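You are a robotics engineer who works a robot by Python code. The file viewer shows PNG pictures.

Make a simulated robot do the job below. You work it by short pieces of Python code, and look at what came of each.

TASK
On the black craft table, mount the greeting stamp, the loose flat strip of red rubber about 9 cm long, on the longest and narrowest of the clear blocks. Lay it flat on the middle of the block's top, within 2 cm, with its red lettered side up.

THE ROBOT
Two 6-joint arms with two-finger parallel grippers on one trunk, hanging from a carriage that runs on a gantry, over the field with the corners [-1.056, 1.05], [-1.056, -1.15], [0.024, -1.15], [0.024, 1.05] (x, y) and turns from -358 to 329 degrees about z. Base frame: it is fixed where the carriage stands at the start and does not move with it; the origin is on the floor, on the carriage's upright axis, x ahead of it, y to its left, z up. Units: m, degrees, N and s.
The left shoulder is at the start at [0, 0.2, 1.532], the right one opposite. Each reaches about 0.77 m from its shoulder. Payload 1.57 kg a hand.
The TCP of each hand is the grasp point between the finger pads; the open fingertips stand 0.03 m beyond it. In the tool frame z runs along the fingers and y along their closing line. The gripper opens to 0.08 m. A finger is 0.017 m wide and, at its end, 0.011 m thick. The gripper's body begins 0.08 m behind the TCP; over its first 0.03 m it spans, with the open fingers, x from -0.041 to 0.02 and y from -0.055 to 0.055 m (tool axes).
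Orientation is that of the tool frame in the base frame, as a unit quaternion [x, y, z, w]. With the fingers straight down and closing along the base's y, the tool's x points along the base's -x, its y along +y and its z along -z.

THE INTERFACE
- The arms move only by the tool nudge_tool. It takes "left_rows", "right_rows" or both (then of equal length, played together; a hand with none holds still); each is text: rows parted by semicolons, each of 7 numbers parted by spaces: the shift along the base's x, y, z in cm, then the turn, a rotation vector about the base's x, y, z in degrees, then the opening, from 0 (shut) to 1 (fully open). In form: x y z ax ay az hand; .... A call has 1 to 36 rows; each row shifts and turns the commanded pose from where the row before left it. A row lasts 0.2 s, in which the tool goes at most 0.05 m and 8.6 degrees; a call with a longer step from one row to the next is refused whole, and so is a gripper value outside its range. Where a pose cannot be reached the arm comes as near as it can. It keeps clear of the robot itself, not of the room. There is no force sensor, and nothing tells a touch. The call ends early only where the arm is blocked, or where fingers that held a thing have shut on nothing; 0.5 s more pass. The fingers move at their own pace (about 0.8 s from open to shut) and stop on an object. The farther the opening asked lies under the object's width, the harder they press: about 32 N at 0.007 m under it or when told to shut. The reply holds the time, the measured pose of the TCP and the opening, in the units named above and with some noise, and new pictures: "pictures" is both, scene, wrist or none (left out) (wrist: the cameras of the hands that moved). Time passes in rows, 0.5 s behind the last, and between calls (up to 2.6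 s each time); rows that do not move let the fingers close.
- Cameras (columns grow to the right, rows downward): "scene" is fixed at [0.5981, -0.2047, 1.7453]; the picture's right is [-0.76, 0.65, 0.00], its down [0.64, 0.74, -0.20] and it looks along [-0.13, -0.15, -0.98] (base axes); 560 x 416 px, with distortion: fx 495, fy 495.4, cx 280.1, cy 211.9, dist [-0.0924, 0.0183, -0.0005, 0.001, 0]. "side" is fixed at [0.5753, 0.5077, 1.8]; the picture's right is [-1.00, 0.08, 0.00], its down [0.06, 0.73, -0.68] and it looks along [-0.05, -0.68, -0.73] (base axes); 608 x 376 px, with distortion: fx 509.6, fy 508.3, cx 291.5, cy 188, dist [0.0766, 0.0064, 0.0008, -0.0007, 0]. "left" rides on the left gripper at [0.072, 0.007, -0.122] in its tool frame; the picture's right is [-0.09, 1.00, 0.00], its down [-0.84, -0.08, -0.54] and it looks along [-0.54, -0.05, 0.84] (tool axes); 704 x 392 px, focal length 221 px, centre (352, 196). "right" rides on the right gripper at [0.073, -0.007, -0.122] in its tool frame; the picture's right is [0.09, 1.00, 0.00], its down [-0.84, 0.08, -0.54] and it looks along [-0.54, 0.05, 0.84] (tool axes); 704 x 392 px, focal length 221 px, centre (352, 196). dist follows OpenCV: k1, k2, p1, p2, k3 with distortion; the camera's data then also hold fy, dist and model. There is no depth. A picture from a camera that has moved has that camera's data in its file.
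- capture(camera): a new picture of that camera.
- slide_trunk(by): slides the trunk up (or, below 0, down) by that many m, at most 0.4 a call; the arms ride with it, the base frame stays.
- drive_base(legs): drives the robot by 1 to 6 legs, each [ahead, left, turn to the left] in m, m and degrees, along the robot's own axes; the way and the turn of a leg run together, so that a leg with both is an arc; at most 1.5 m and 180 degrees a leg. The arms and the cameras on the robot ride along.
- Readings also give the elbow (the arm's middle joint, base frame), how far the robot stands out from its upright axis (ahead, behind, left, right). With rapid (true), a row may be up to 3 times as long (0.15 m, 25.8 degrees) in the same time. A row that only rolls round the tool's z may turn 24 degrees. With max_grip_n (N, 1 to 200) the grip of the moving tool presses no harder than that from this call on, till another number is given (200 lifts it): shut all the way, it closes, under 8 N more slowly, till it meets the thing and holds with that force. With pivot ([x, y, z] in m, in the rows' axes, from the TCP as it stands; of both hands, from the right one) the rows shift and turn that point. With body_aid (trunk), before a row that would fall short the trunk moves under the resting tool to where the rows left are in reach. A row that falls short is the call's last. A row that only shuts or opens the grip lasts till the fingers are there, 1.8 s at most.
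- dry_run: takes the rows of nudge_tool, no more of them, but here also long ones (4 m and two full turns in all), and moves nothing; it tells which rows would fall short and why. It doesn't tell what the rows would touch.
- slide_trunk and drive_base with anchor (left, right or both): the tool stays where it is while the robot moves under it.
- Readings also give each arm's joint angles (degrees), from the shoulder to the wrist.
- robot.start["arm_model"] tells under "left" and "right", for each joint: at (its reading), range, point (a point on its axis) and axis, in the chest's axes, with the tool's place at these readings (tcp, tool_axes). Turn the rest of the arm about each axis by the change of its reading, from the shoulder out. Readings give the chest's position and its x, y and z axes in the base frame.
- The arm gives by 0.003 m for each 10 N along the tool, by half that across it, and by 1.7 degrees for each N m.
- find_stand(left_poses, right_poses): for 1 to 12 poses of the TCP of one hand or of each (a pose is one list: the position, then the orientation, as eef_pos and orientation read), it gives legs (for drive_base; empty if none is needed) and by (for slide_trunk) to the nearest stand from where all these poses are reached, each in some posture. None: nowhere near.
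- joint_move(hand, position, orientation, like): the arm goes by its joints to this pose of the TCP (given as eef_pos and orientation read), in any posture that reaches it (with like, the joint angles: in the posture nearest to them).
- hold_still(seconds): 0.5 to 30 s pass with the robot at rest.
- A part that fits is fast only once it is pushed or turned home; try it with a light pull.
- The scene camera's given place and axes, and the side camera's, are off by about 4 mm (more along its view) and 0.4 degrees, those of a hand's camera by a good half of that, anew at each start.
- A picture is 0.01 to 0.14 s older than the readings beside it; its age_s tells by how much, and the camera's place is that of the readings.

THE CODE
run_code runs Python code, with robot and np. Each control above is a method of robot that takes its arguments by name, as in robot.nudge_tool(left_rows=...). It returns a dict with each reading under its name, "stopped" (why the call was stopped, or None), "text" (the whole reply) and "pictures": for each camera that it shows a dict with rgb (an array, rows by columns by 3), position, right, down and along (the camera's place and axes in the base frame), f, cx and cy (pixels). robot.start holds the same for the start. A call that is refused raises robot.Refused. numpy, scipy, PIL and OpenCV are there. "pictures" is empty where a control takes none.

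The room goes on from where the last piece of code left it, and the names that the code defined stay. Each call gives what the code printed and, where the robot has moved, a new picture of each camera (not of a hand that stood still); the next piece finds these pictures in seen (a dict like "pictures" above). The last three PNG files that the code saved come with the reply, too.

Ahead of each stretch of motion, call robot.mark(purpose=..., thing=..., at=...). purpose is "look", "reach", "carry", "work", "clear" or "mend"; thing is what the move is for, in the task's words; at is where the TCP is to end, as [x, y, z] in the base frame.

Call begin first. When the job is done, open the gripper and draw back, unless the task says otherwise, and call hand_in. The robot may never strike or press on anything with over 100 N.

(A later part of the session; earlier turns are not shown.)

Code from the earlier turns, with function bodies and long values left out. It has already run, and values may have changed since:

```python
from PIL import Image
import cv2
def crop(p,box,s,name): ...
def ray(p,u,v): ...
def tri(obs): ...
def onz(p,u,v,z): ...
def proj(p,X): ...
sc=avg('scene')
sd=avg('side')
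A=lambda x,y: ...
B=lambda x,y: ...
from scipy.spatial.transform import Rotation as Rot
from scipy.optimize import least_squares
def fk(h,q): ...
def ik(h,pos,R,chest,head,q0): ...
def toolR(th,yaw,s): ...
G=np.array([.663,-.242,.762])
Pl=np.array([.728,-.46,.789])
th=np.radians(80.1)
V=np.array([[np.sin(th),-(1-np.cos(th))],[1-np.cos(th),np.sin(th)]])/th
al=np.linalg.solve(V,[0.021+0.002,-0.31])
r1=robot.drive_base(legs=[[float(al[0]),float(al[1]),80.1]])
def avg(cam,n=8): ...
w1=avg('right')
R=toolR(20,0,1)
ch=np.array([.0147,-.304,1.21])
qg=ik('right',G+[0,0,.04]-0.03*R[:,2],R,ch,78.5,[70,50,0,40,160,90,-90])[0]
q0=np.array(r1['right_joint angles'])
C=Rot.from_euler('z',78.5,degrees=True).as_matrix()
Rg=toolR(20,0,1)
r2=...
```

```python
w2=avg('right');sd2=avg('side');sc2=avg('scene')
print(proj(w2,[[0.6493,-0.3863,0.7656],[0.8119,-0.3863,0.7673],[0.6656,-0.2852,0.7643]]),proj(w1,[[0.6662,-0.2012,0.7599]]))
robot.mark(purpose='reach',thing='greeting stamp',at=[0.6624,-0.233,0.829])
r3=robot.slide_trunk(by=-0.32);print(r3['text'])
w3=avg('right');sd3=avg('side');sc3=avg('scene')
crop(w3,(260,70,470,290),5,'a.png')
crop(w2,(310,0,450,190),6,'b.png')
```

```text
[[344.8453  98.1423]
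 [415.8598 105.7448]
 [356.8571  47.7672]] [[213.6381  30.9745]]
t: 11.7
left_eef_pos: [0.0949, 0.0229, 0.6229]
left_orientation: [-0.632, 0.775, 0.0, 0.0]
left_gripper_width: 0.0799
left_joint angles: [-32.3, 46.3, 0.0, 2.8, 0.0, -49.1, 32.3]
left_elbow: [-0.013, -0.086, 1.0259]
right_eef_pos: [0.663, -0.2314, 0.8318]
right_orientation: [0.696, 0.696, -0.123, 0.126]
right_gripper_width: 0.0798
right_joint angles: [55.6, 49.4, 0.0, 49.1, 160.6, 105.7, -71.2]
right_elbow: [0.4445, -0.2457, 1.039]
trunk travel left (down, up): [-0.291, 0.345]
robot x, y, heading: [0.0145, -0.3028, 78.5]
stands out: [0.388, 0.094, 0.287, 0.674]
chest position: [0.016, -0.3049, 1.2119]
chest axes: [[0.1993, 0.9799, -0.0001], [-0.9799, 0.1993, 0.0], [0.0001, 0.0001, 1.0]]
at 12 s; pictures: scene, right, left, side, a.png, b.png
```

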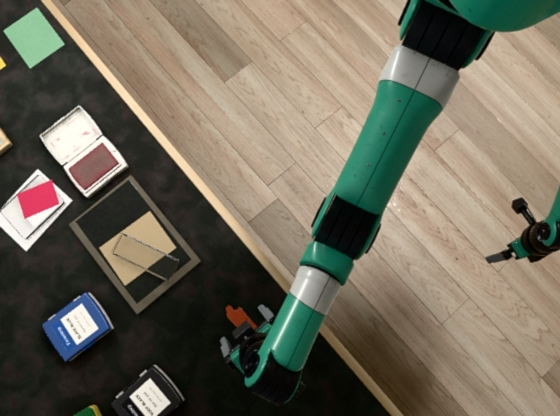

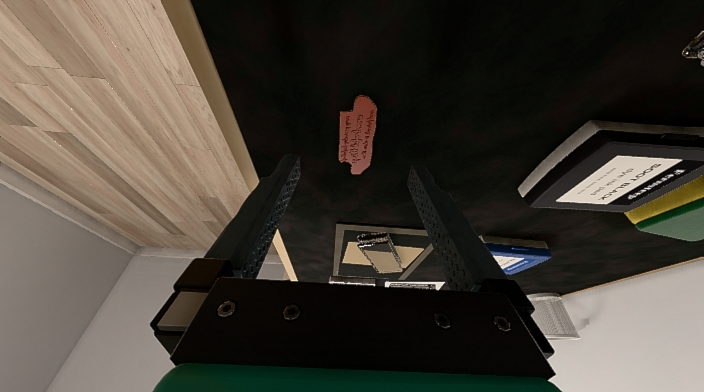

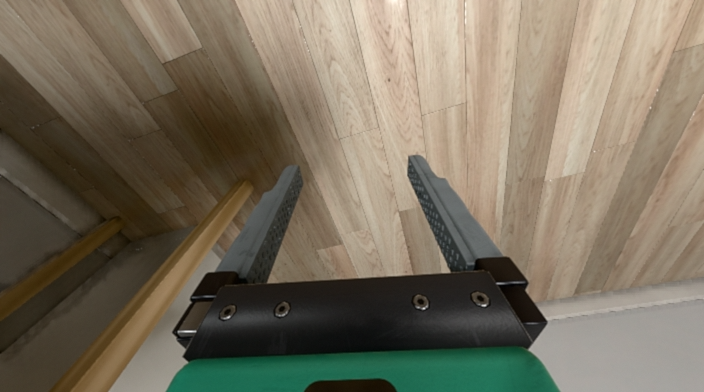

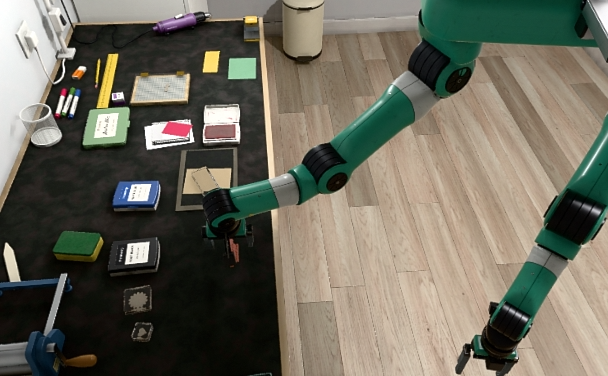

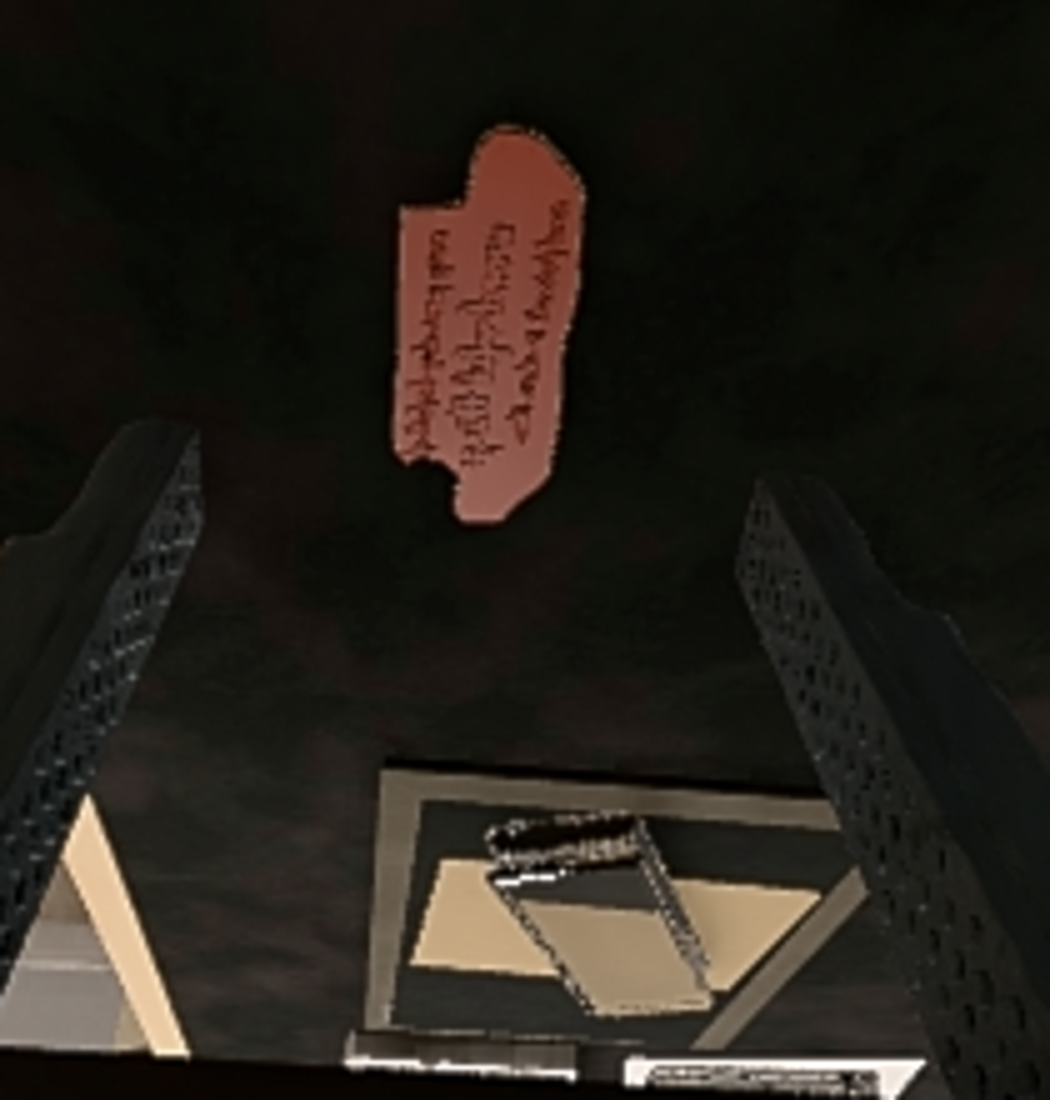

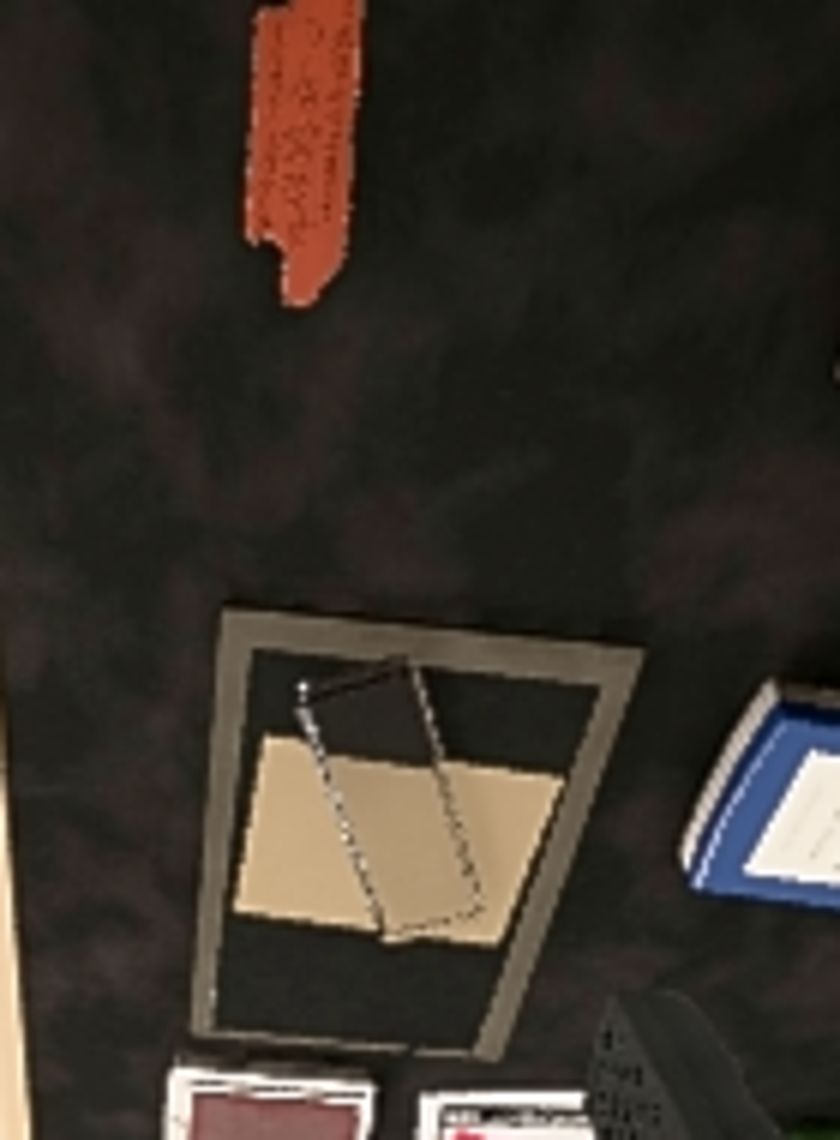

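```python
def cropg(p,box,s,name,g=0.5,pts=None):
    a=(255*(p['rgb']/255.)**g).astype(np.uint8)
    im=Image.fromarray(a).crop(box);im=np.array(im.resize((im.width*s,im.height*s),Image.BICUBIC))
    if pts is not None:
        for u,v in pts: cv2.circle(im,(int((u+.5-box[0])*s),int((v+.5-box[1])*s)),3,(0,255,255),-1)
    Image.fromarray(im).save(name)
def pose(r): return np.array(r['right_eef_pos']),Rot.from_quat(r['right_orientation']).as_matrix()
p3,R3=pose(r3)
tips=[p3+R3@[a,b,0.03] for a in(.0085,-.0085) for b in(.04,-.04,.051,-.051)]
cropg(w3,(325,85,390,185),11,'a.png')
cropg(w3,(265,140,445,210),7,'b.png',pts=proj(w3,tips))
cropg(w1,(175,0,240,40),16,'c.png')
print(r3['right_orientation'],r3['right_eef_pos'],{k:v for k,v in w3.items() if k!='rgb'})
```

```text
[0.696, 0.696, -0.123, 0.126] [0.663, -0.2314, 0.8318] {'position': array([ 0.6573, -0.1221,  0.919 ]), 'right': array([ 0.9957,  0.089 , -0.029 ]), 'down': array([ 0.0766, -0.5958,  0.7995]), 'along': array([ 0.0539, -0.7982, -0.6   ]), 'f': 220.6, 'cx': 352.0, 'cy': 196.0, 'age_s': 0.113, 'sd': array([0., 0., 0.])}
at 12 s; pictures: a.png, b.png, c.png
```

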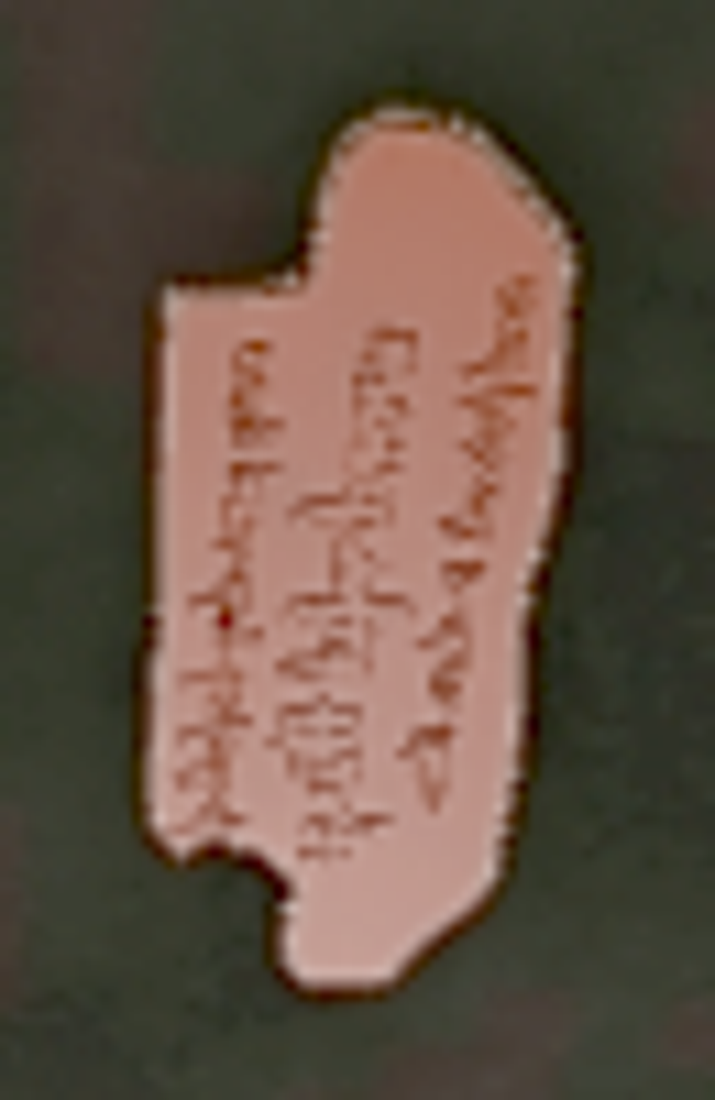

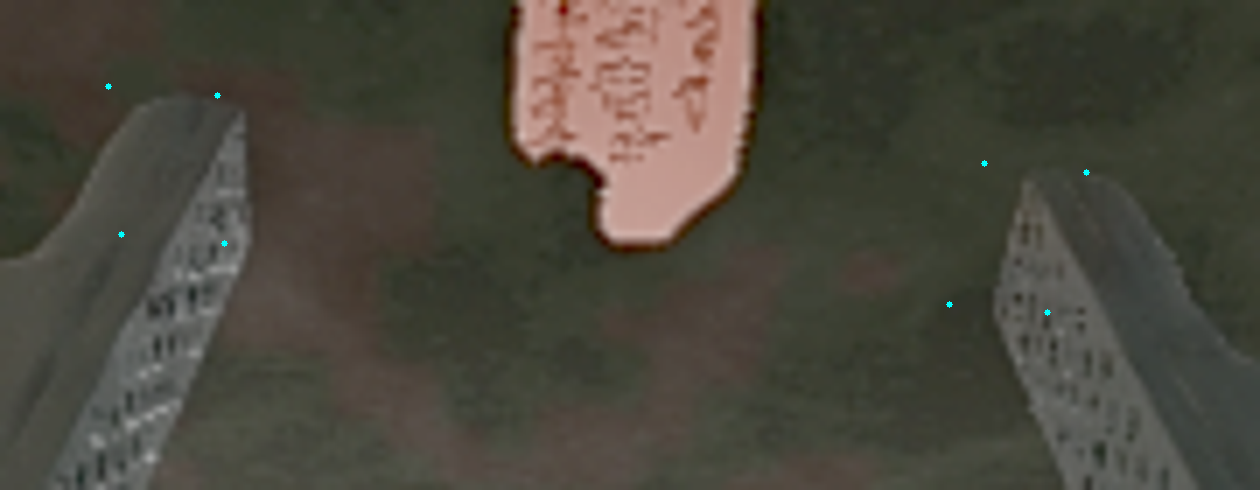

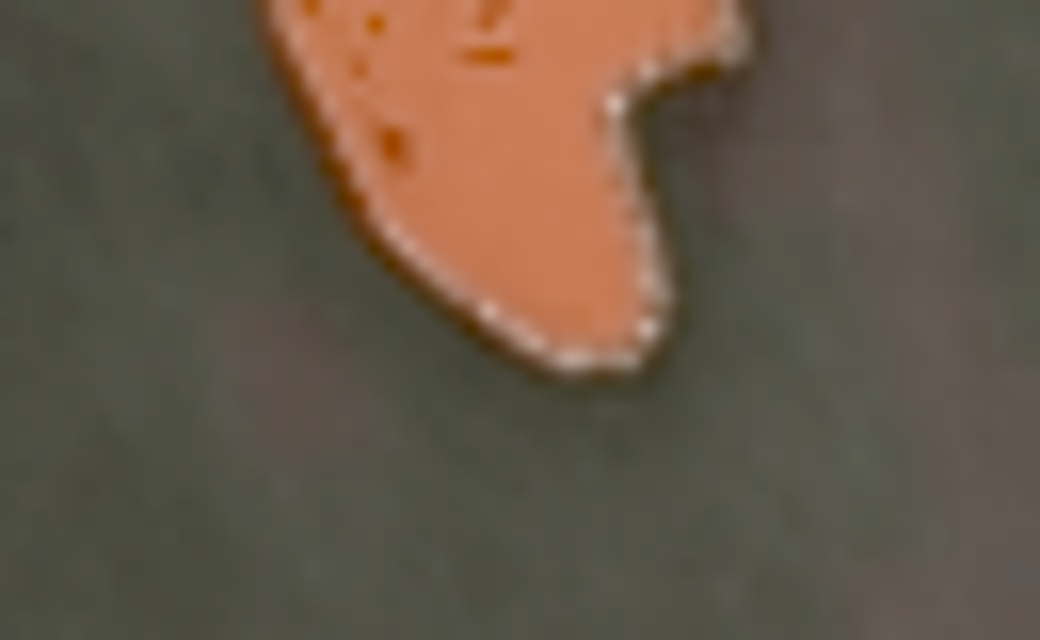

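```python
from scipy import ndimage as ndi
def sdf(p,box,s=8):
    a=p['rgb'][box[1]:box[3],box[0]:box[2]].astype(np.float32)
    a=cv2.resize(a,None,fx=s,fy=s,interpolation=cv2.INTER_CUBIC)
    red=a[...,0]-0.5*(a[...,1]+a[...,2]);Y=a@np.array([.299,.587,.114],np.float32)
    m0=red>0.4*np.percentile(red,97)
    l,n=ndi.label(m0);m0=l==(1+np.argmax(np.bincount(l.ravel())[1:]))
    inn=ndi.binary_erosion(m0,iterations=2*s);out=~ndi.binary_dilation(m0,iterations=3*s)
    fg=ndi.gaussian_filter(Y*inn,4*s)/(ndi.gaussian_filter(inn*1.,4*s)+1e-9);bg=np.median(Y[out])
    m=ndi.binary_fill_holes(((Y>(fg+bg)/2)&ndi.binary_dilation(m0,iterations=s))|inn)
    return (ndi.distance_transform_edt(~m)-ndi.distance_transform_edt(m))/s,box,s,m
def samp(D,uv):
    d,box,s,_=D
    return ndi.map_coordinates(d,[(uv[:,1]+.5-box[1])*s-.5,(uv[:,0]+.5-box[0])*s-.5],order=1,mode='nearest')
def contour(D,n=60):
    d,box,s,m=D;c=max(cv2.findContours(m.astype(np.uint8),cv2.RETR_EXTERNAL,cv2.CHAIN_APPROX_NONE)[0],key=len)[:,0]
    c=c[np.linspace(0,len(c)-1,n,endpoint=False).astype(int)];return (c+.5)/s-.5+box[:2]
cams={'w1':w1,'w2':w2,'w3':w3,'sc':sc,'sd':sd}
Ds={'w1':sdf(w1,(175,0,240,45)),'w2':sdf(w2,(335,0,385,70)),'w3':sdf(w3,(325,80,392,190)),'sc':sdf(sc,(215,295,270,350)),'sd':sdf(sd,(215,228,250,278))}
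def px(x0,y0,s): return lambda x,y:(x0+(x+.5)/s-.5,y0+(y+.5)/s-.5)
fa,fb,f2,f3=px(60,160,5),px(100,130,5),px(310,0,6),px(260,70,5)
pts={'mat1':dict(sc=fa(355,73),sd=fb(688,87),w2=f2(190,1035)),
'mat2':dict(sc=fa(706,505),sd=fb(690,386),w2=f2(222,609),w3=f3(381,769)),
'mat3':dict(sc=fa(388,770),sd=fb(377,403),w2=f2(645,650)),
'mat4':dict(sc=fa(45,320),sd=fb(408,100),w2=f2(498,1062)),
'card1':dict(sc=fa(450,254),sd=fb(657,190),w2=f2(234,910),w3=f3(411,963)),
'card2':dict(sc=fa(583,438),sd=fb(648,314),w2=f2(265,734),w3=f3(441,858)),
'card3':dict(sc=fa(328,628),sd=fb(412,318),w2=f2(563,777),w3=f3(822,891)),
'card4':dict(sc=fa(195,440),sd=fb(435,194),w2=f2(498,945))}
ft=px(265,140,7)
tipobs=[([.0085,-.04,.03],ft(243,103)),([-.0085,-.04,.03],ft(251,240)),([.0085,.04,.03],ft(1027,172)),([-.0085,.04,.03],ft(994,305))]
def adj(p,x,y=None):
    q=dict(p);M=np.stack([p['right'],p['down'],p['along']],1)
    q['position']=p['position']+M@x[:3];M=M@Rot.from_rotvec(x[3:]).as_matrix()
    if y is not None:
        q['position']=q['position']+y[:3];M=Rot.from_rotvec(y[3:]).as_matrix()@M
    q['right'],q['down'],q['along']=M.T;return q
def BA(cams,Ds,pts,ref,tipsig=1.0,half=0.0):
    W=[k for k in cams if k[0]=='w'];names=list(pts)
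    cams={k:dict(p,cx=p['cx']-half,cy=p['cy']-half) for k,p in cams.items()}
    X0=np.array([tri([(cams[k],*uv) for k,uv in pts[n].items()])[0] for n in names])
    cuv=contour(Ds[ref]);
    def unpack(x):
        c={k:adj(cams[k],x[:6],x[18+6*i:24+6*i]) for i,k in enumerate(W)}
        c['sc']=adj(cams['sc'],x[6:12]);c['sd']=adj(cams['sd'],x[12:18])
        o=18+6*len(W);return c,x[o],x[o+1:].reshape(-1,3)
    def back(p,z):
        r=((cuv[:,:1]-p['cx'])*p['right']+(cuv[:,1:]-p['cy'])*p['down'])/p['f']+p['along']
        return p['position']+r*((z-p['position'][2])/r[:,2:])
    Cn=back(cams[ref],.763);vis={k:proj(cams[k],Cn)[:,1]>(9 if k=='w1' else 3) for k in Ds}
    def f(x):
        c,z,X=unpack(x);r=[x[:3]/.0025,x[3:6]/np.radians(.25)]
        for o in(6,12): r+=[x[o:o+3]/[.004,.004,.008],x[o+3:o+6]/np.radians(.4)]
        for i in range(len(W)): r+=[x[18+6*i:21+6*i]/.0007,x[21+6*i:24+6*i]/np.radians(.12)]
        for n,Xi in zip(names,X):
            for k,uv in pts[n].items(): r.append((proj(c[k],Xi)[0]-uv)/.4)
        Cn=back(c[ref],z)
        for k in Ds:
            if k!=ref: r.append(samp(Ds[k],proj(c[k],Cn[vis[k]]))/.7)
        cw=adj(cams['w3'],x[:6])
        for t,uv in tipobs: r.append((proj(cw,p3+R3@t)[0]-uv)/tipsig)
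        return np.concatenate(r)
    x0=np.r_[np.zeros(18+6*len(W)),.763,X0.ravel()]
    def J(x):
        f0=f(x);return np.stack([(f(x+1e-5*e)-f0)/1e-5 for e in np.eye(len(x))],1)
    s=least_squares(f,x0,jac=J,x_scale=1e-3,max_nfev=40);c,z,X=unpack(s.x)
    cov=np.linalg.inv(s.jac.T@s.jac);o=18+6*len(W)
    print('cost',s.cost,len(s.fun),'z',z,'+-',cov[o,o]**.5);print('mount',s.x[:3],np.degrees(s.x[3:6]));print(s.x[6:o].reshape(-1,6))
    for n,Xi in zip(names,X):print(n,Xi)
    return c,z,back(c[ref],z),s.x
cc,zs,Cn,xs=BA(cams,Ds,pts,'w3')
print(Cn.min(0),Cn.max(0))
_=BA(cams,Ds,pts,'w3',tipsig=10)
_=BA(cams,Ds,pts,'w3',half=.5)
```

```text
cost 24.08640381817595 277 z 0.759694644974579 +- 0.0015594026095914742
mount [-0.0034 -0.001   0.0019] [-0.099  -0.066   0.2119]
[[-0.0007 -0.0024 -0.0034  0.0048 -0.0051  0.0009]
 [-0.0005  0.0008  0.005   0.0036 -0.0008 -0.0001]
 [-0.0003 -0.0001 -0.0001 -0.0003  0.001  -0.0002]
 [ 0.0001 -0.0003 -0.0001 -0.0011 -0.0004 -0.0003]
 [ 0.0002  0.0005  0.0002  0.0006 -0.0003  0.0003]]
mat1 [ 0.65   -0.634   0.7625]
mat2 [ 0.6507 -0.3967  0.7624]
mat3 [ 0.814  -0.3964  0.7638]
mat4 [ 0.8136 -0.6347  0.7633]
card1 [ 0.6668 -0.5456  0.7634]
card2 [ 0.6718 -0.4497  0.7633]
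card3 [ 0.7989 -0.4565  0.7636]
card4 [ 0.794  -0.5528  0.7638]
[ 0.6488 -0.294   0.7597] [ 0.6808 -0.2079  0.7597]
cost 20.261239369713156 277 z 0.7603355214327673 +- 0.0022361189257669167
mount [-0.002  -0.0005  0.0005] [-0.1343 -0.0753  0.0716]
[[-0.0007 -0.0025 -0.0053  0.0044 -0.0055 -0.0002]
 [-0.0005  0.0001  0.0024  0.0036 -0.0012 -0.0014]
 [ 0.0001  0.0001  0.      0.0001 -0.0002  0.0002]
 [ 0.0002 -0.0004 -0.0001 -0.0011 -0.0006 -0.0004]
 [-0.0002  0.0003 -0.      0.0007  0.0003 -0.0001]]
mat1 [ 0.6511 -0.6339  0.7636]
mat2 [ 0.6515 -0.3964  0.7633]
mat3 [ 0.815  -0.396   0.7644]
mat4 [ 0.8149 -0.6345  0.7641]
card1 [ 0.6678 -0.5455  0.7645]
card2 [ 0.6727 -0.4494  0.7643]
card3 [ 0.8    -0.4563  0.7642]
card4 [ 0.7952 -0.5526  0.7646]
cost 24.156514277951555 276 z 0.7598221906075606 +- 0.0015302091527726405
mount [-0.0036 -0.0013  0.0019] [-0.0817 -0.1121  0.2066]
[[-0.0009 -0.0028 -0.0045  0.0057 -0.0062  0.0001]
 [-0.0003  0.0004  0.0034  0.0047 -0.002  -0.001 ]
 [-0.0003 -0.0001 -0.0001 -0.0002  0.0009 -0.0002]
 [ 0.0001 -0.0003 -0.0001 -0.0007 -0.0001 -0.0003]
 [ 0.0002  0.0004  0.0002  0.0004 -0.0004  0.0002]]
mat1 [ 0.6505 -0.6344  0.763 ]
mat2 [ 0.6509 -0.3969  0.7626]
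mat3 [ 0.8143 -0.3965  0.7641]
mat4 [ 0.8142 -0.6349  0.7638]
card1 [ 0.6672 -0.5459  0.7639]
card2 [ 0.6721 -0.4499  0.7637]
card3 [ 0.7992 -0.4567  0.7639]
card4 [ 0.7945 -0.553   0.7643]
at 12 s; pictures: none, as the robot has not moved
```

```python
def ortho(p,x0,x1,y0,y1,z,res=.001):
    xs_,ys_=np.meshgrid(np.arange(x0,x1,res),np.arange(y1,y0,-res))
    uv=proj(p,np.stack([xs_.ravel(),ys_.ravel(),np.full(xs_.size,z)],1)).reshape(*xs_.shape,2).astype(np.float32)
    return cv2.remap(p['rgb'].astype(np.float32),uv[...,0],uv[...,1],cv2.INTER_CUBIC)
def ncc(a,b,s1=2,s2=12):
    def g(a):
        a=np.log(a.clip(0)+8);return ndi.gaussian_filter(a,(s1,s1,0))-ndi.gaussian_filter(a,(s2,s2,0))
    a,b=g(a),g(b);return (a*b).sum()/np.sqrt((a*a).sum()*(b*b).sum())
zz=np.arange(.746,.768,.002);print(zz)
for k1,k2,box in [('w3','w1',(.61,.80,-.19,-.16)),('w3','w1',(.695,.81,-.22,-.16)),('w3','sc',(.695,.81,-.29,-.16)),('w3','w2',(.695,.81,-.29,-.24)),('w3','w2',(.635,.70,-.385,-.305)),('w3','sc',(.635,.70,-.385,-.305)),('w1','sd',(.61,.80,-.19,-.02)),('w1','sc',(.61,.72,-.19,-.1))]:
    print(k1,k2,np.array([ncc(ortho(cc[k1],*box,z),ortho(cc[k2],*box,z)) for z in zz]).round(3))
for z in(.752,.756,.760):
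  o=[]
  for k,(y0,y1) in [('w1',(-.22,-.17)),('w3',(-.22,-.17)),('w2',(-.3,-.24)),('w3',(-.29,-.24)),('sc',(-.29,-.17)),('sd',(-.29,-.17))]:
    a=ortho(cc[k],.57,.62,y0,y1,z,.0002).mean((0,2));g=np.gradient(ndi.gaussian_filter1d(a,3));o.append((k,round(.57+.0002*(40+np.argmin(g[40:])),4)))
  print(z,o)
im=np.hstack([ortho(cc[k],.62,.71,-.31,-.19,zs,.00025) for k in('w3','w2','sc')])
Image.fromarray((255*(im.clip(0,255)/255)**.6).astype(np.uint8)).save('a.png')
w3b=avg('right',24);q=dict(w3b);q['rgb']=(w3b['rgb'].astype(float)*5).clip(0,255).astype(np.uint8);cropg(q,(325,80,390,125),16,'b.png',g=1)
print(w3b['rgb'][88:100,360:364].mean(1));print(w3b['rgb'][103:115,342:350].mean(1));print(w3b['rgb'][170:180,353:358].mean(1))
```

```text
[0.746 0.748 0.75  0.752 0.754 0.756 0.758 0.76  0.762 0.764 0.766 0.768]
w3 w1 [0.488 0.523 0.561 0.598 0.637 0.663 0.679 0.68  0.669 0.651 0.622 0.588]
w3 w1 [0.501 0.555 0.602 0.644 0.681 0.706 0.721 0.725 0.717 0.712 0.707 0.697]
w3 sc [0.232 0.344 0.46  0.573 0.675 0.758 0.793 0.769 0.692 0.584 0.459 0.337]
w3 w2 [0.309 0.433 0.55  0.649 0.728 0.796 0.81  0.77  0.688 0.585 0.463 0.343]
w3 w2 [0.076 0.254 0.535 0.665 0.803 0.904 0.956 0.931 0.832 0.691 0.36  0.187]
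w3 sc [-0.001  0.133  0.379  0.538  0.706  0.84   0.894  0.817  0.655  0.467
  0.219  0.118]
w1 sd [0.257 0.302 0.351 0.402 0.449 0.481 0.489 0.465 0.415 0.355 0.299 0.249]
w1 sc [0.71  0.767 0.82  0.869 0.909 0.938 0.955 0.957 0.945 0.918 0.88  0.832]
0.752 [('w1', np.float64(0.6158)), ('w3', np.float64(0.6068)), ('w2', np.float64(0.6038)), ('w3', np.float64(0.6096)), ('sc', np.float64(0.6036)), ('sd', np.float64(0.601))]
0.756 [('w1', np.float64(0.6146)), ('w3', np.float64(0.6016)), ('w2', np.float64(0.604)), ('w3', np.float64(0.6104)), ('sc', np.float64(0.6036)), ('sd', np.float64(0.6008))]
0.76 [('w1', np.float64(0.6134)), ('w3', np.float64(0.603)), ('w2', np.float64(0.6044)), ('w3', np.float64(0.6114)), ('sc', np.float64(0.6036)), ('sd', np.float64(0.6006))]
[[ 11.    13.     7.  ]
 [ 10.    11.5    6.  ]
 [  9.5   10.75   5.5 ]
 [  8.75   9.75   4.75]
 [  8.25   9.     3.5 ]
 [  7.25   6.5    0.25]
 [ 19.75  13.25   3.5 ]
 [ 73.    53.    39.25]
 [ 67.25  26.     9.75]
 [129.    68.    50.5 ]
 [130.    60.25  42.  ]
 [129.    58.    40.25]]
[[ 15.5    10.875   7.125]
 [ 14.75   10.25    6.5  ]
 [ 13.75    9.      5.75 ]
 [ 13.25    8.5     5.5  ]
 [ 13.      8.5     5.5  ]
 [ 12.5     7.875   4.375]
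 [ 12.875   6.25    1.625]
 [ 21.25    7.25    1.625]
 [ 63.75   33.     20.5  ]
 [122.75   72.625  58.5  ]
 [132.875  71.625  57.125]
 [133.25   70.     55.5  ]]
[[154.6  99.6  88.2]
 [156.  100.8  89. ]
 [158.  103.8  92.2]
 [165.8 118.8 108.6]
 [ 75.6  44.2  36.2]
 [ 17.6   4.    0. ]
 [ 12.4  10.    4.4]
 [ 13.4  14.8   9. ]
 [ 14.   16.    9.8]
 [ 14.2  16.2   9.6]]
at 12 s; pictures: a.png, b.png
```

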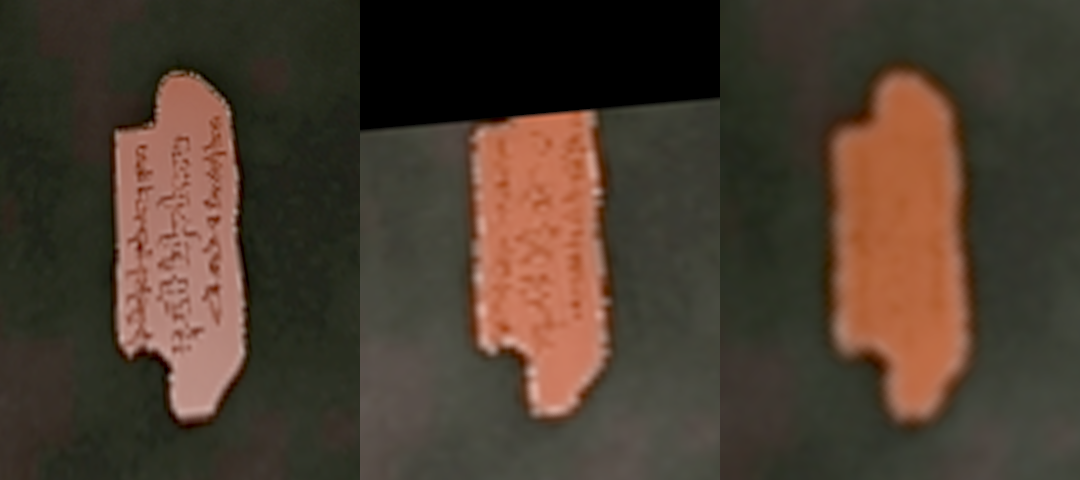

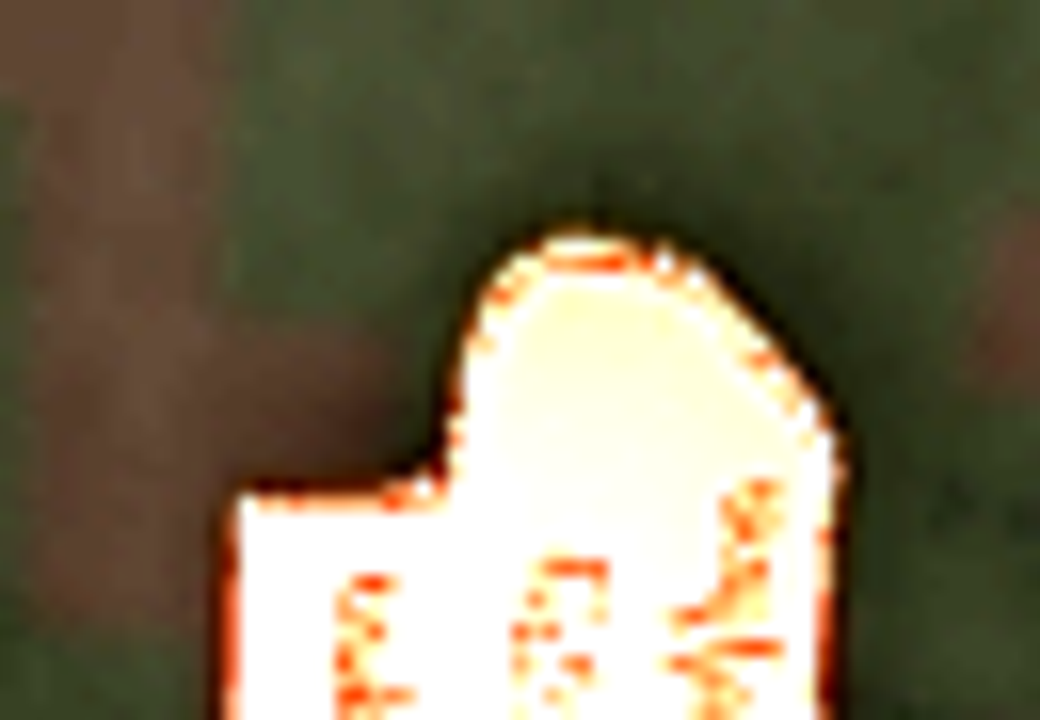

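```python
M=cv2.moments((Cn[:,:2]*1000).astype(np.float32));cs=np.array([M['m10'],M['m01']])/M['m00']/1000
print('centroid',cs,'axis',np.degrees(.5*np.arctan2(2*M['mu11'],M['mu20']-M['mu02'])),cv2.minAreaRect((Cn[:,:2]*1000).astype(np.float32)))
print(Cn[abs(Cn[:,1]-cs[1])<.022][:,:2])
blk={'b1':dict(sc=fa(311,365),sd=fb(530,182),w2=f2(386,941),w3=f3(594,1017)),
'b2':dict(sc=fa(597,500),sd=fb(625,325),w2=f2(297,708),w3=f3(490,884)),
'b3':dict(sc=fa(542,607),sd=fb(540,358),w2=f2(417,672),w3=f3(643,864)),
'b4':dict(sc=fa(260,468),sd=fb(455,210),w2=f2(486,915),w3=f3(716,1005))}
Bc=[]
for n,o in blk.items():
    X,e=tri([(cc[k],*uv) for k,uv in o.items()]);Bc.append(X);print(n,X,e)
Bc=np.array(Bc);d=(Bc[1]+Bc[2]-Bc[0]-Bc[3])/2;print(Bc.mean(0),np.linalg.norm(d),np.degrees(np.arctan2(-d[0],d[1])))
def rows_to(p0,R0,g0,p1,R1,g1,n,ease=True):
    s=np.linspace(0,1,n+1);s=(s*s*(3-2*s)) if ease else s
    rv=Rot.from_matrix(R1@R0.T).as_rotvec(degrees=True)
    return [list((p1-p0)*100*(s[i+1]-s[i]))+list(rv*(s[i+1]-s[i]))+[g0+(g1-g0)*s[i+1]] for i in range(n)]
def txt(rows): return '; '.join(' '.join('%.4f'%v for v in r) for r in rows)
Rg=toolR(19,1.2,1)
corner=np.array([.0085,0,.03])
pg=np.array([cs[0],cs[1]+.0025,.758])-Rg@corner;print('pg',pg)
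rows=rows_to(p3,R3,1,pg+[0,0,.008],Rg,.6,6)
print(robot.dry_run(right_rows=txt(rows+[[0,0,-1,0,0,0,.6]]))['text'])
```

```text
centroid [ 0.6653 -0.2506] axis -87.4701168362079 ((664.51611328125, -250.974609375), (31.45571517944336, 86.2261962890625), 1.2785632610321045)
[[ 0.6488 -0.2288]
 [ 0.6489 -0.2321]
 [ 0.649  -0.2355]
 [ 0.649  -0.2391]
 [ 0.6491 -0.2426]
 [ 0.6493 -0.2463]
 [ 0.6494 -0.2501]
 [ 0.6496 -0.254 ]
 [ 0.6491 -0.2583]
 [ 0.6493 -0.2625]
 [ 0.6491 -0.2668]
 [ 0.6493 -0.2713]
 [ 0.6806 -0.2715]
 [ 0.6806 -0.2669]
 [ 0.6805 -0.2624]
 [ 0.6802 -0.258 ]
 [ 0.6795 -0.2539]
 [ 0.6788 -0.25  ]
 [ 0.6786 -0.2461]
 [ 0.6792 -0.2424]
 [ 0.6792 -0.2386]
 [ 0.6794 -0.2351]
 [ 0.6791 -0.2317]]
b1 [ 0.7368 -0.5397  0.7821] [0.0006, 0.0003, 0.0002, 0.0002]
b2 [ 0.6827 -0.4221  0.7841] [0.0014, 0.0011, 0.0002, 0.002]
b3 [ 0.7256 -0.403   0.7836] [0.0016, 0.0013, 0.0007, 0.0001]
b4 [ 0.7781 -0.5199  0.7819] [0.001, 0.0005, 0.0011, 0.0004]
[ 0.7308 -0.4712  0.7829] 0.12878115076086485 24.466499495920306
pg [ 0.6653 -0.2463  0.7891]
every row is in reach
at 12 s; pictures: scene, side
```

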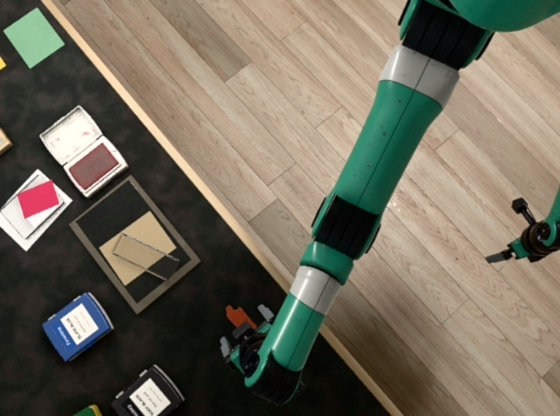

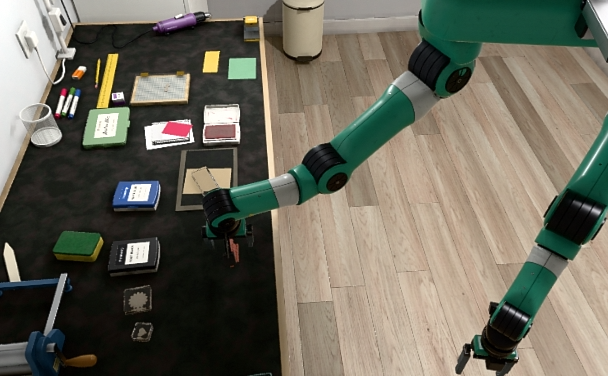

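```python
pg[0]=0.6645
Rp=toolR(19,24.5,1);pp=Bc.mean(0)+Rot.from_euler('z',23.3,degrees=True).apply(pg-[.6645,-.251,.758])
t=rows_to(p3,R3,1,pg,Rg,.6,2)+rows_to(pg,Rg,.6,pg+[0,0,.05],Rg,.6,2)+rows_to(pg+[0,0,.05],Rg,.6,pp+[0,0,.025],Rp,.6,8)+rows_to(pp+[0,0,.025],Rp,.6,pp,Rp,.6,2)
print(pp,robot.dry_run(right_rows=txt(t))['text'])
robot.mark(purpose='reach',thing='greeting stamp',at=[float(v) for v in pg])
r4=robot.nudge_tool(right_rows=txt(rows_to(p3,R3,1,pg+[0,0,.007],Rg,.56,6)));print(r4['text'])
w4=avg('right');p4,R4=pose(r4);print(Rot.from_matrix(R4@Rg.T).as_rotvec(degrees=True))
cropg(w4,(290,95,420,215),8,'a.png')
```

```text
[ 0.729  -0.4669  0.8141] every row is in reach
t: 13.5
left_eef_pos: [0.0947, 0.0227, 0.6227]
left_orientation: [-0.632, 0.775, 0.0, 0.0]
left_gripper_width: 0.0799
left_joint angles: [-32.3, 46.1, 0.0, 3.2, 0.0, -49.2, 32.3]
left_elbow: [-0.0115, -0.091, 1.0262]
right_eef_pos: [0.6648, -0.247, 0.7948]
right_orientation: [0.691, 0.704, -0.116, 0.117]
right_gripper_width: 0.0441
right_joint angles: [57.8, 47.7, 0.0, 44.1, 162.1, 98.1, -71.9]
right_elbow: [0.4444, -0.2571, 1.0337]
right joints allow a turn about the tool's z of: [240.0, -100.0]
trunk travel left (down, up): [-0.291, 0.345]
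robot x, y, heading: [0.0145, -0.3028, 78.5]
stands out: [0.387, 0.094, 0.287, 0.662]
chest position: [0.016, -0.3047, 1.2123]
chest axes: [[0.1993, 0.9799, 0.0], [-0.9799, 0.1993, 0.0], [0.0, 0.0, 1.0]]
[ 0.0344  0.0943 -0.1478]
at 14 s; pictures: scene, right, side, a.png
```

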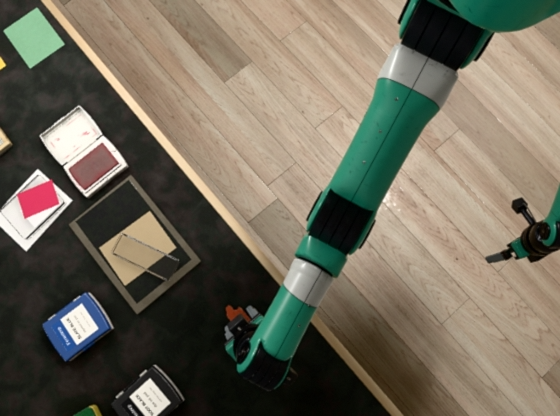

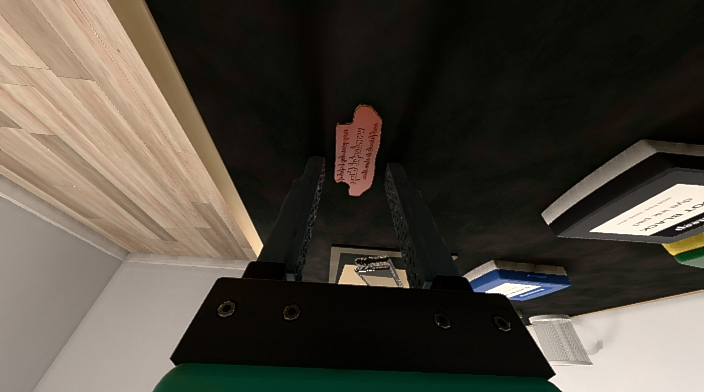

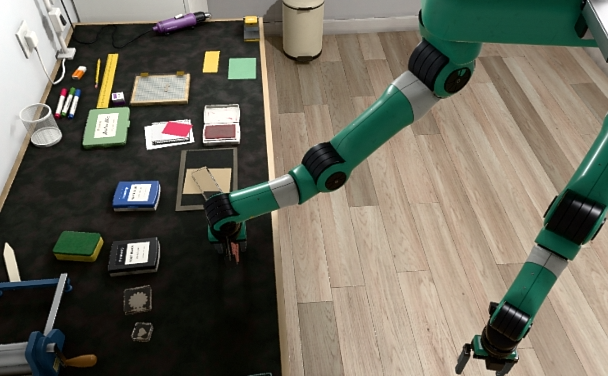

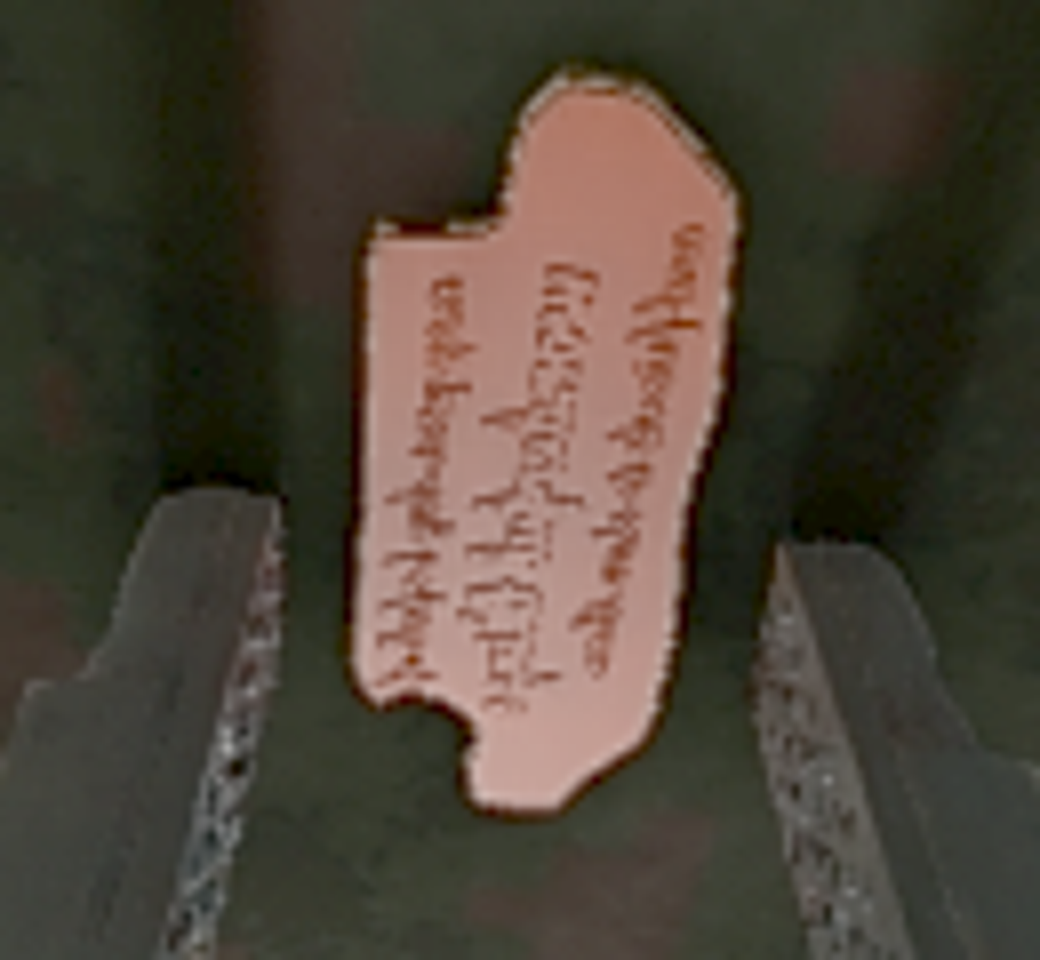

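```python
cams['w4']=w4;Ds['w4']=sdf(w4,(327,95,388,205))
f4=px(290,95,8)
tipobs+= [([.0085,-.0222,.03],f4(280,497)),([.0085,.0222,.03],f4(781,542))]
cc,zs,Cn,xs=BA(cams,Ds,pts,'w3')
zz=np.arange(.754,.763,.001);print(zz)
for k1,k2,box in [('w4','sc',(.72,.81,-.29,-.16)),('w4','w2',(.635,.70,-.385,-.305)),('w4','sc',(.635,.70,-.385,-.305)),('w3','w2',(.635,.70,-.385,-.305))]:
    print(k1,k2,np.array([ncc(ortho(cc[k1],*box,z),ortho(cc[k2],*box,z)) for z in zz]).round(3))
# fingertip corners seen in the same camera
a=ray(cc['w4'],*f4(280,497));b=ray(cc['w4'],*f4(781,542))
for z in(.761,.763,.765,.767):
    u,v=onz(cc['w4'],*f4(280,497),z),onz(cc['w4'],*f4(781,542),z);print(z,(u+v)/2,np.linalg.norm(u-v))
print(p4+R4@corner,Cn.min(0),Cn.max(0))
def fkw(r):
    a,b,_=fk('right',r['right_joint angles']);C=np.array(r['chest axes']).T;return C@a+r['chest position']
for r in(r1,r2,r3,r4):print(fkw(r),r['right_eef_pos'])
```

```text
cost 38.264948042129596 347 z 0.7606314500031969 +- 0.001221940145450863
mount [-0.0035 -0.0012  0.0024] [-0.0792 -0.0466  0.1511]
[[-0.0007 -0.0028 -0.0012  0.0038 -0.0046  0.0003]
 [-0.0006  0.0003  0.0074  0.0031 -0.0006 -0.0009]
 [-0.0003 -0.     -0.0002 -0.      0.0011 -0.0001]
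 [ 0.0001 -0.0001 -0.     -0.0007 -0.0002 -0.0006]
 [-0.0001  0.0011  0.0009 -0.0004 -0.0001 -0.0004]
 [ 0.0007 -0.0007 -0.0006  0.0006 -0.0003  0.0011]]
mat1 [ 0.6497 -0.6319  0.7635]
mat2 [ 0.6502 -0.3955  0.7633]
mat3 [ 0.813  -0.3952  0.7646]
mat4 [ 0.8127 -0.6326  0.764 ]
card1 [ 0.6663 -0.5438  0.7645]
card2 [ 0.6713 -0.4483  0.7643]
card3 [ 0.798  -0.4551  0.7645]
card4 [ 0.7932 -0.5511  0.7646]
[0.754 0.755 0.756 0.757 0.758 0.759 0.76  0.761 0.762 0.763]
w4 sc [0.619 0.705 0.786 0.856 0.91  0.941 0.945 0.92  0.867 0.792]
w4 w2 [0.66  0.734 0.8   0.85  0.884 0.901 0.894 0.853 0.785 0.704]
w4 sc [0.535 0.625 0.709 0.776 0.816 0.825 0.795 0.725 0.624 0.518]
w3 w2 [0.748 0.806 0.86  0.905 0.938 0.956 0.953 0.927 0.883 0.824]
0.761 [ 0.6645 -0.2504  0.761 ] 0.04655303468374421
0.763 [ 0.6643 -0.2486  0.763 ] 0.0457917380413079
0.765 [ 0.6642 -0.2468  0.765 ] 0.0450304413988716
0.767 [ 0.664 -0.245  0.767] 0.0442691447564353
[ 0.6648 -0.2487  0.7637] [ 0.6483 -0.2932  0.7606] [ 0.6802 -0.2073  0.7606]
[ 0.5221 -0.0926  0.941 ] [0.5237, -0.0906, 0.9417]
[ 0.6613 -0.233   1.149 ] [0.6624, -0.2332, 1.1492]
[ 0.6624 -0.2324  0.8309] [0.663, -0.2314, 0.8318]
[ 0.6637 -0.2469  0.7944] [0.6648, -0.247, 0.7948]
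at 14 s; pictures: none, as the robot has not moved
```

```python
r5=robot.nudge_tool(right_rows=txt([[-.03,.03,-.25,0,0,0,.56],[-.03,.03,-.2,0,0,0,.56],[0,0,-.1,0,0,0,.56]]));print(r5['text'])
w5=avg('right');p5,R5=pose(r5);print(fkw(r5),Rot.from_matrix(R5@Rg.T).as_rotvec(degrees=True))
cropg(w5,(290,95,420,215),8,'a.png')
def fit_shift(w,cam,box,Cn):
    D=sdf(w,box)
    s=least_squares(lambda t:samp(D,proj(cam,Cn-(t-1))),np.ones(3)+[0,0,-.003],diff_step=1e-5);return s.x-1,np.std(s.fun)
print(fit_shift(w4,cc['w4'],(327,95,388,205),Cn),fit_shift(w5,cc['w4'],(327,95,390,210),Cn))
```

```text
t: 14.5
left_eef_pos: [0.097, 0.0214, 0.6222]
left_orientation: [-0.632, 0.775, 0.0, 0.0]
left_gripper_width: 0.0799
left_joint angles: [-32.3, 46.0, 0.0, 3.2, 0.0, -49.2, 32.3]
left_elbow: [-0.0115, -0.091, 1.0262]
right_eef_pos: [0.664, -0.2467, 0.7908]
right_orientation: [0.692, 0.703, -0.116, 0.117]
right_gripper_width: 0.044
right_joint angles: [57.7, 48.0, 0.0, 42.7, 162.0, 97.0, -71.3]
right_elbow: [0.4413, -0.2566, 1.0325]
right joints allow a turn about the tool's z of: [240.0, -100.0]
trunk travel left (down, up): [-0.291, 0.345]
robot x, y, heading: [0.0145, -0.3029, 78.5]
stands out: [0.387, 0.094, 0.287, 0.662]
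chest position: [0.0161, -0.305, 1.2123]
chest axes: [[0.1994, 0.9799, -0.0002], [-0.9799, 0.1994, -0.0001], [-0.0001, 0.0003, 1.0]]
[ 0.6644 -0.2469  0.7914] [ 0.0347  0.0676 -0.3076]
(array([ 0.    , -0.0003, -0.0004]), np.float64(0.39599246182047093)) (array([ 0.0004,  0.0001, -0.0034]), np.float64(0.4261428580555176))
at 15 s; pictures: scene, right, side, a.png
```

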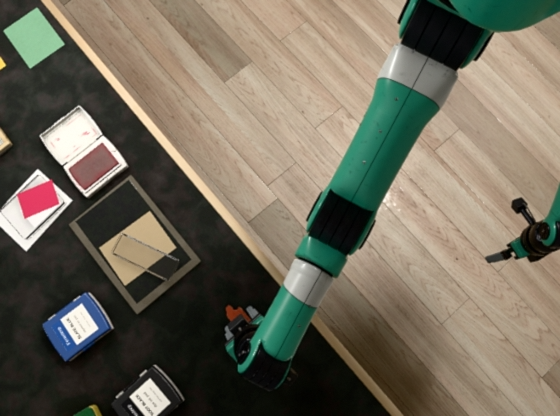

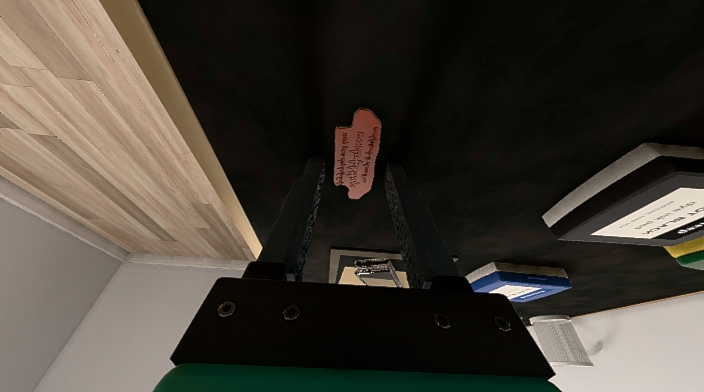

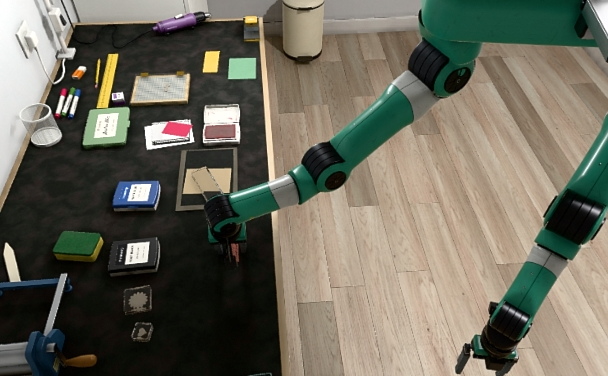

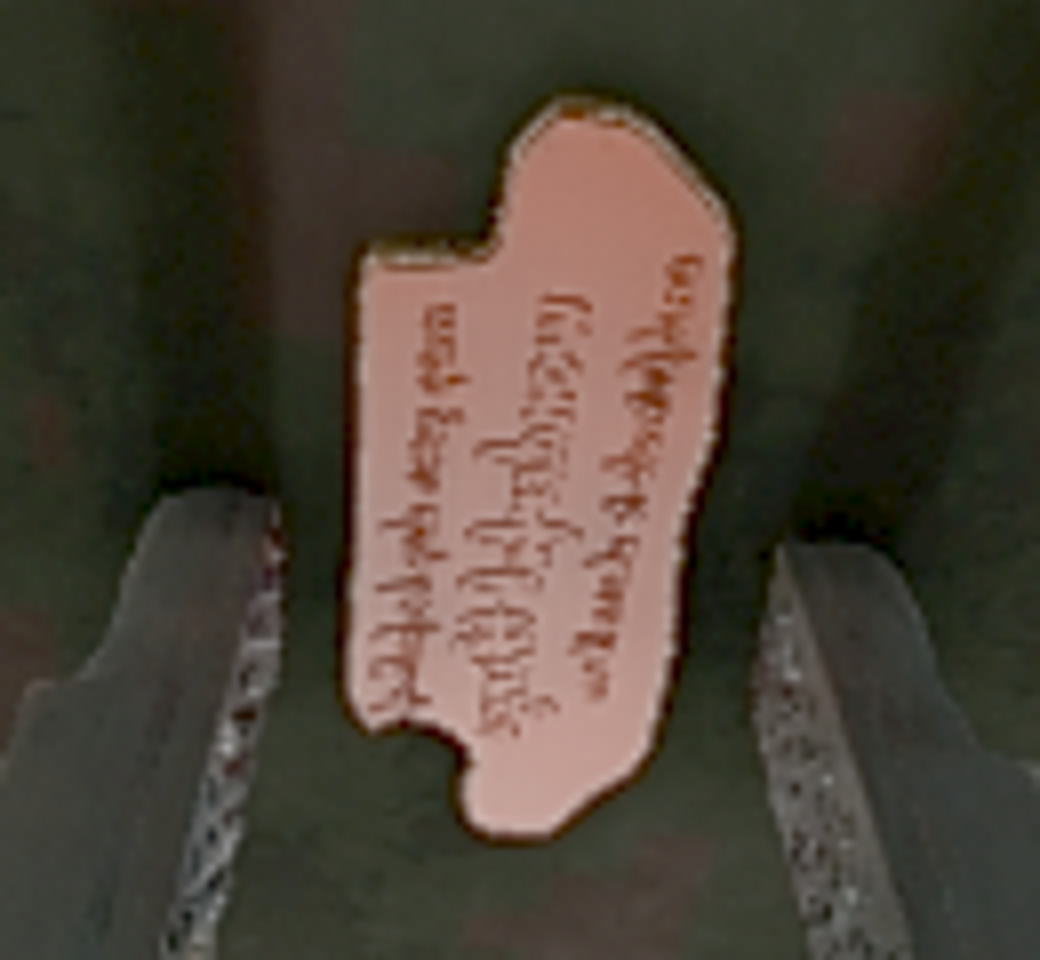

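```python
r6=robot.nudge_tool(right_rows='0 0 0 0 0 0 0',max_grip_n=10);print(r6['text'])
w6=avg('right');p6,R6=pose(r6);print(fkw(r6),Rot.from_matrix(R6@Rg.T).as_rotvec(degrees=True))
cropg(w6,(290,95,420,215),8,'a.png')
```

```text
t: 16.4
left_eef_pos: [0.0973, 0.0219, 0.6222]
left_orientation: [-0.632, 0.775, 0.0, 0.0]
left_gripper_width: 0.0799
left_joint angles: [-32.3, 46.0, 0.0, 3.2, 0.0, -49.2, 32.3]
left_elbow: [-0.0115, -0.091, 1.0262]
right_eef_pos: [0.6647, -0.2442, 0.7914]
right_orientation: [0.69, 0.706, -0.114, 0.114]
right_gripper_width: 0.0295
right_joint angles: [57.8, 47.9, 0.0, 43.0, 162.5, 97.2, -71.9]
right_elbow: [0.4413, -0.2566, 1.0325]
right joints allow a turn about the tool's z of: [240.0, -100.0]
trunk travel left (down, up): [-0.291, 0.345]
robot x, y, heading: [0.0145, -0.3028, 78.5]
stands out: [0.387, 0.094, 0.286, 0.662]
chest position: [0.0164, -0.3047, 1.2123]
chest axes: [[0.1992, 0.9799, 0.0001], [-0.9799, 0.1992, -0.0003], [-0.0003, -0.0001, 1.0]]
[ 0.6641 -0.2454  0.7913] [0.446  0.2186 0.0784]
at 16 s; pictures: scene, right, side, a.png
```

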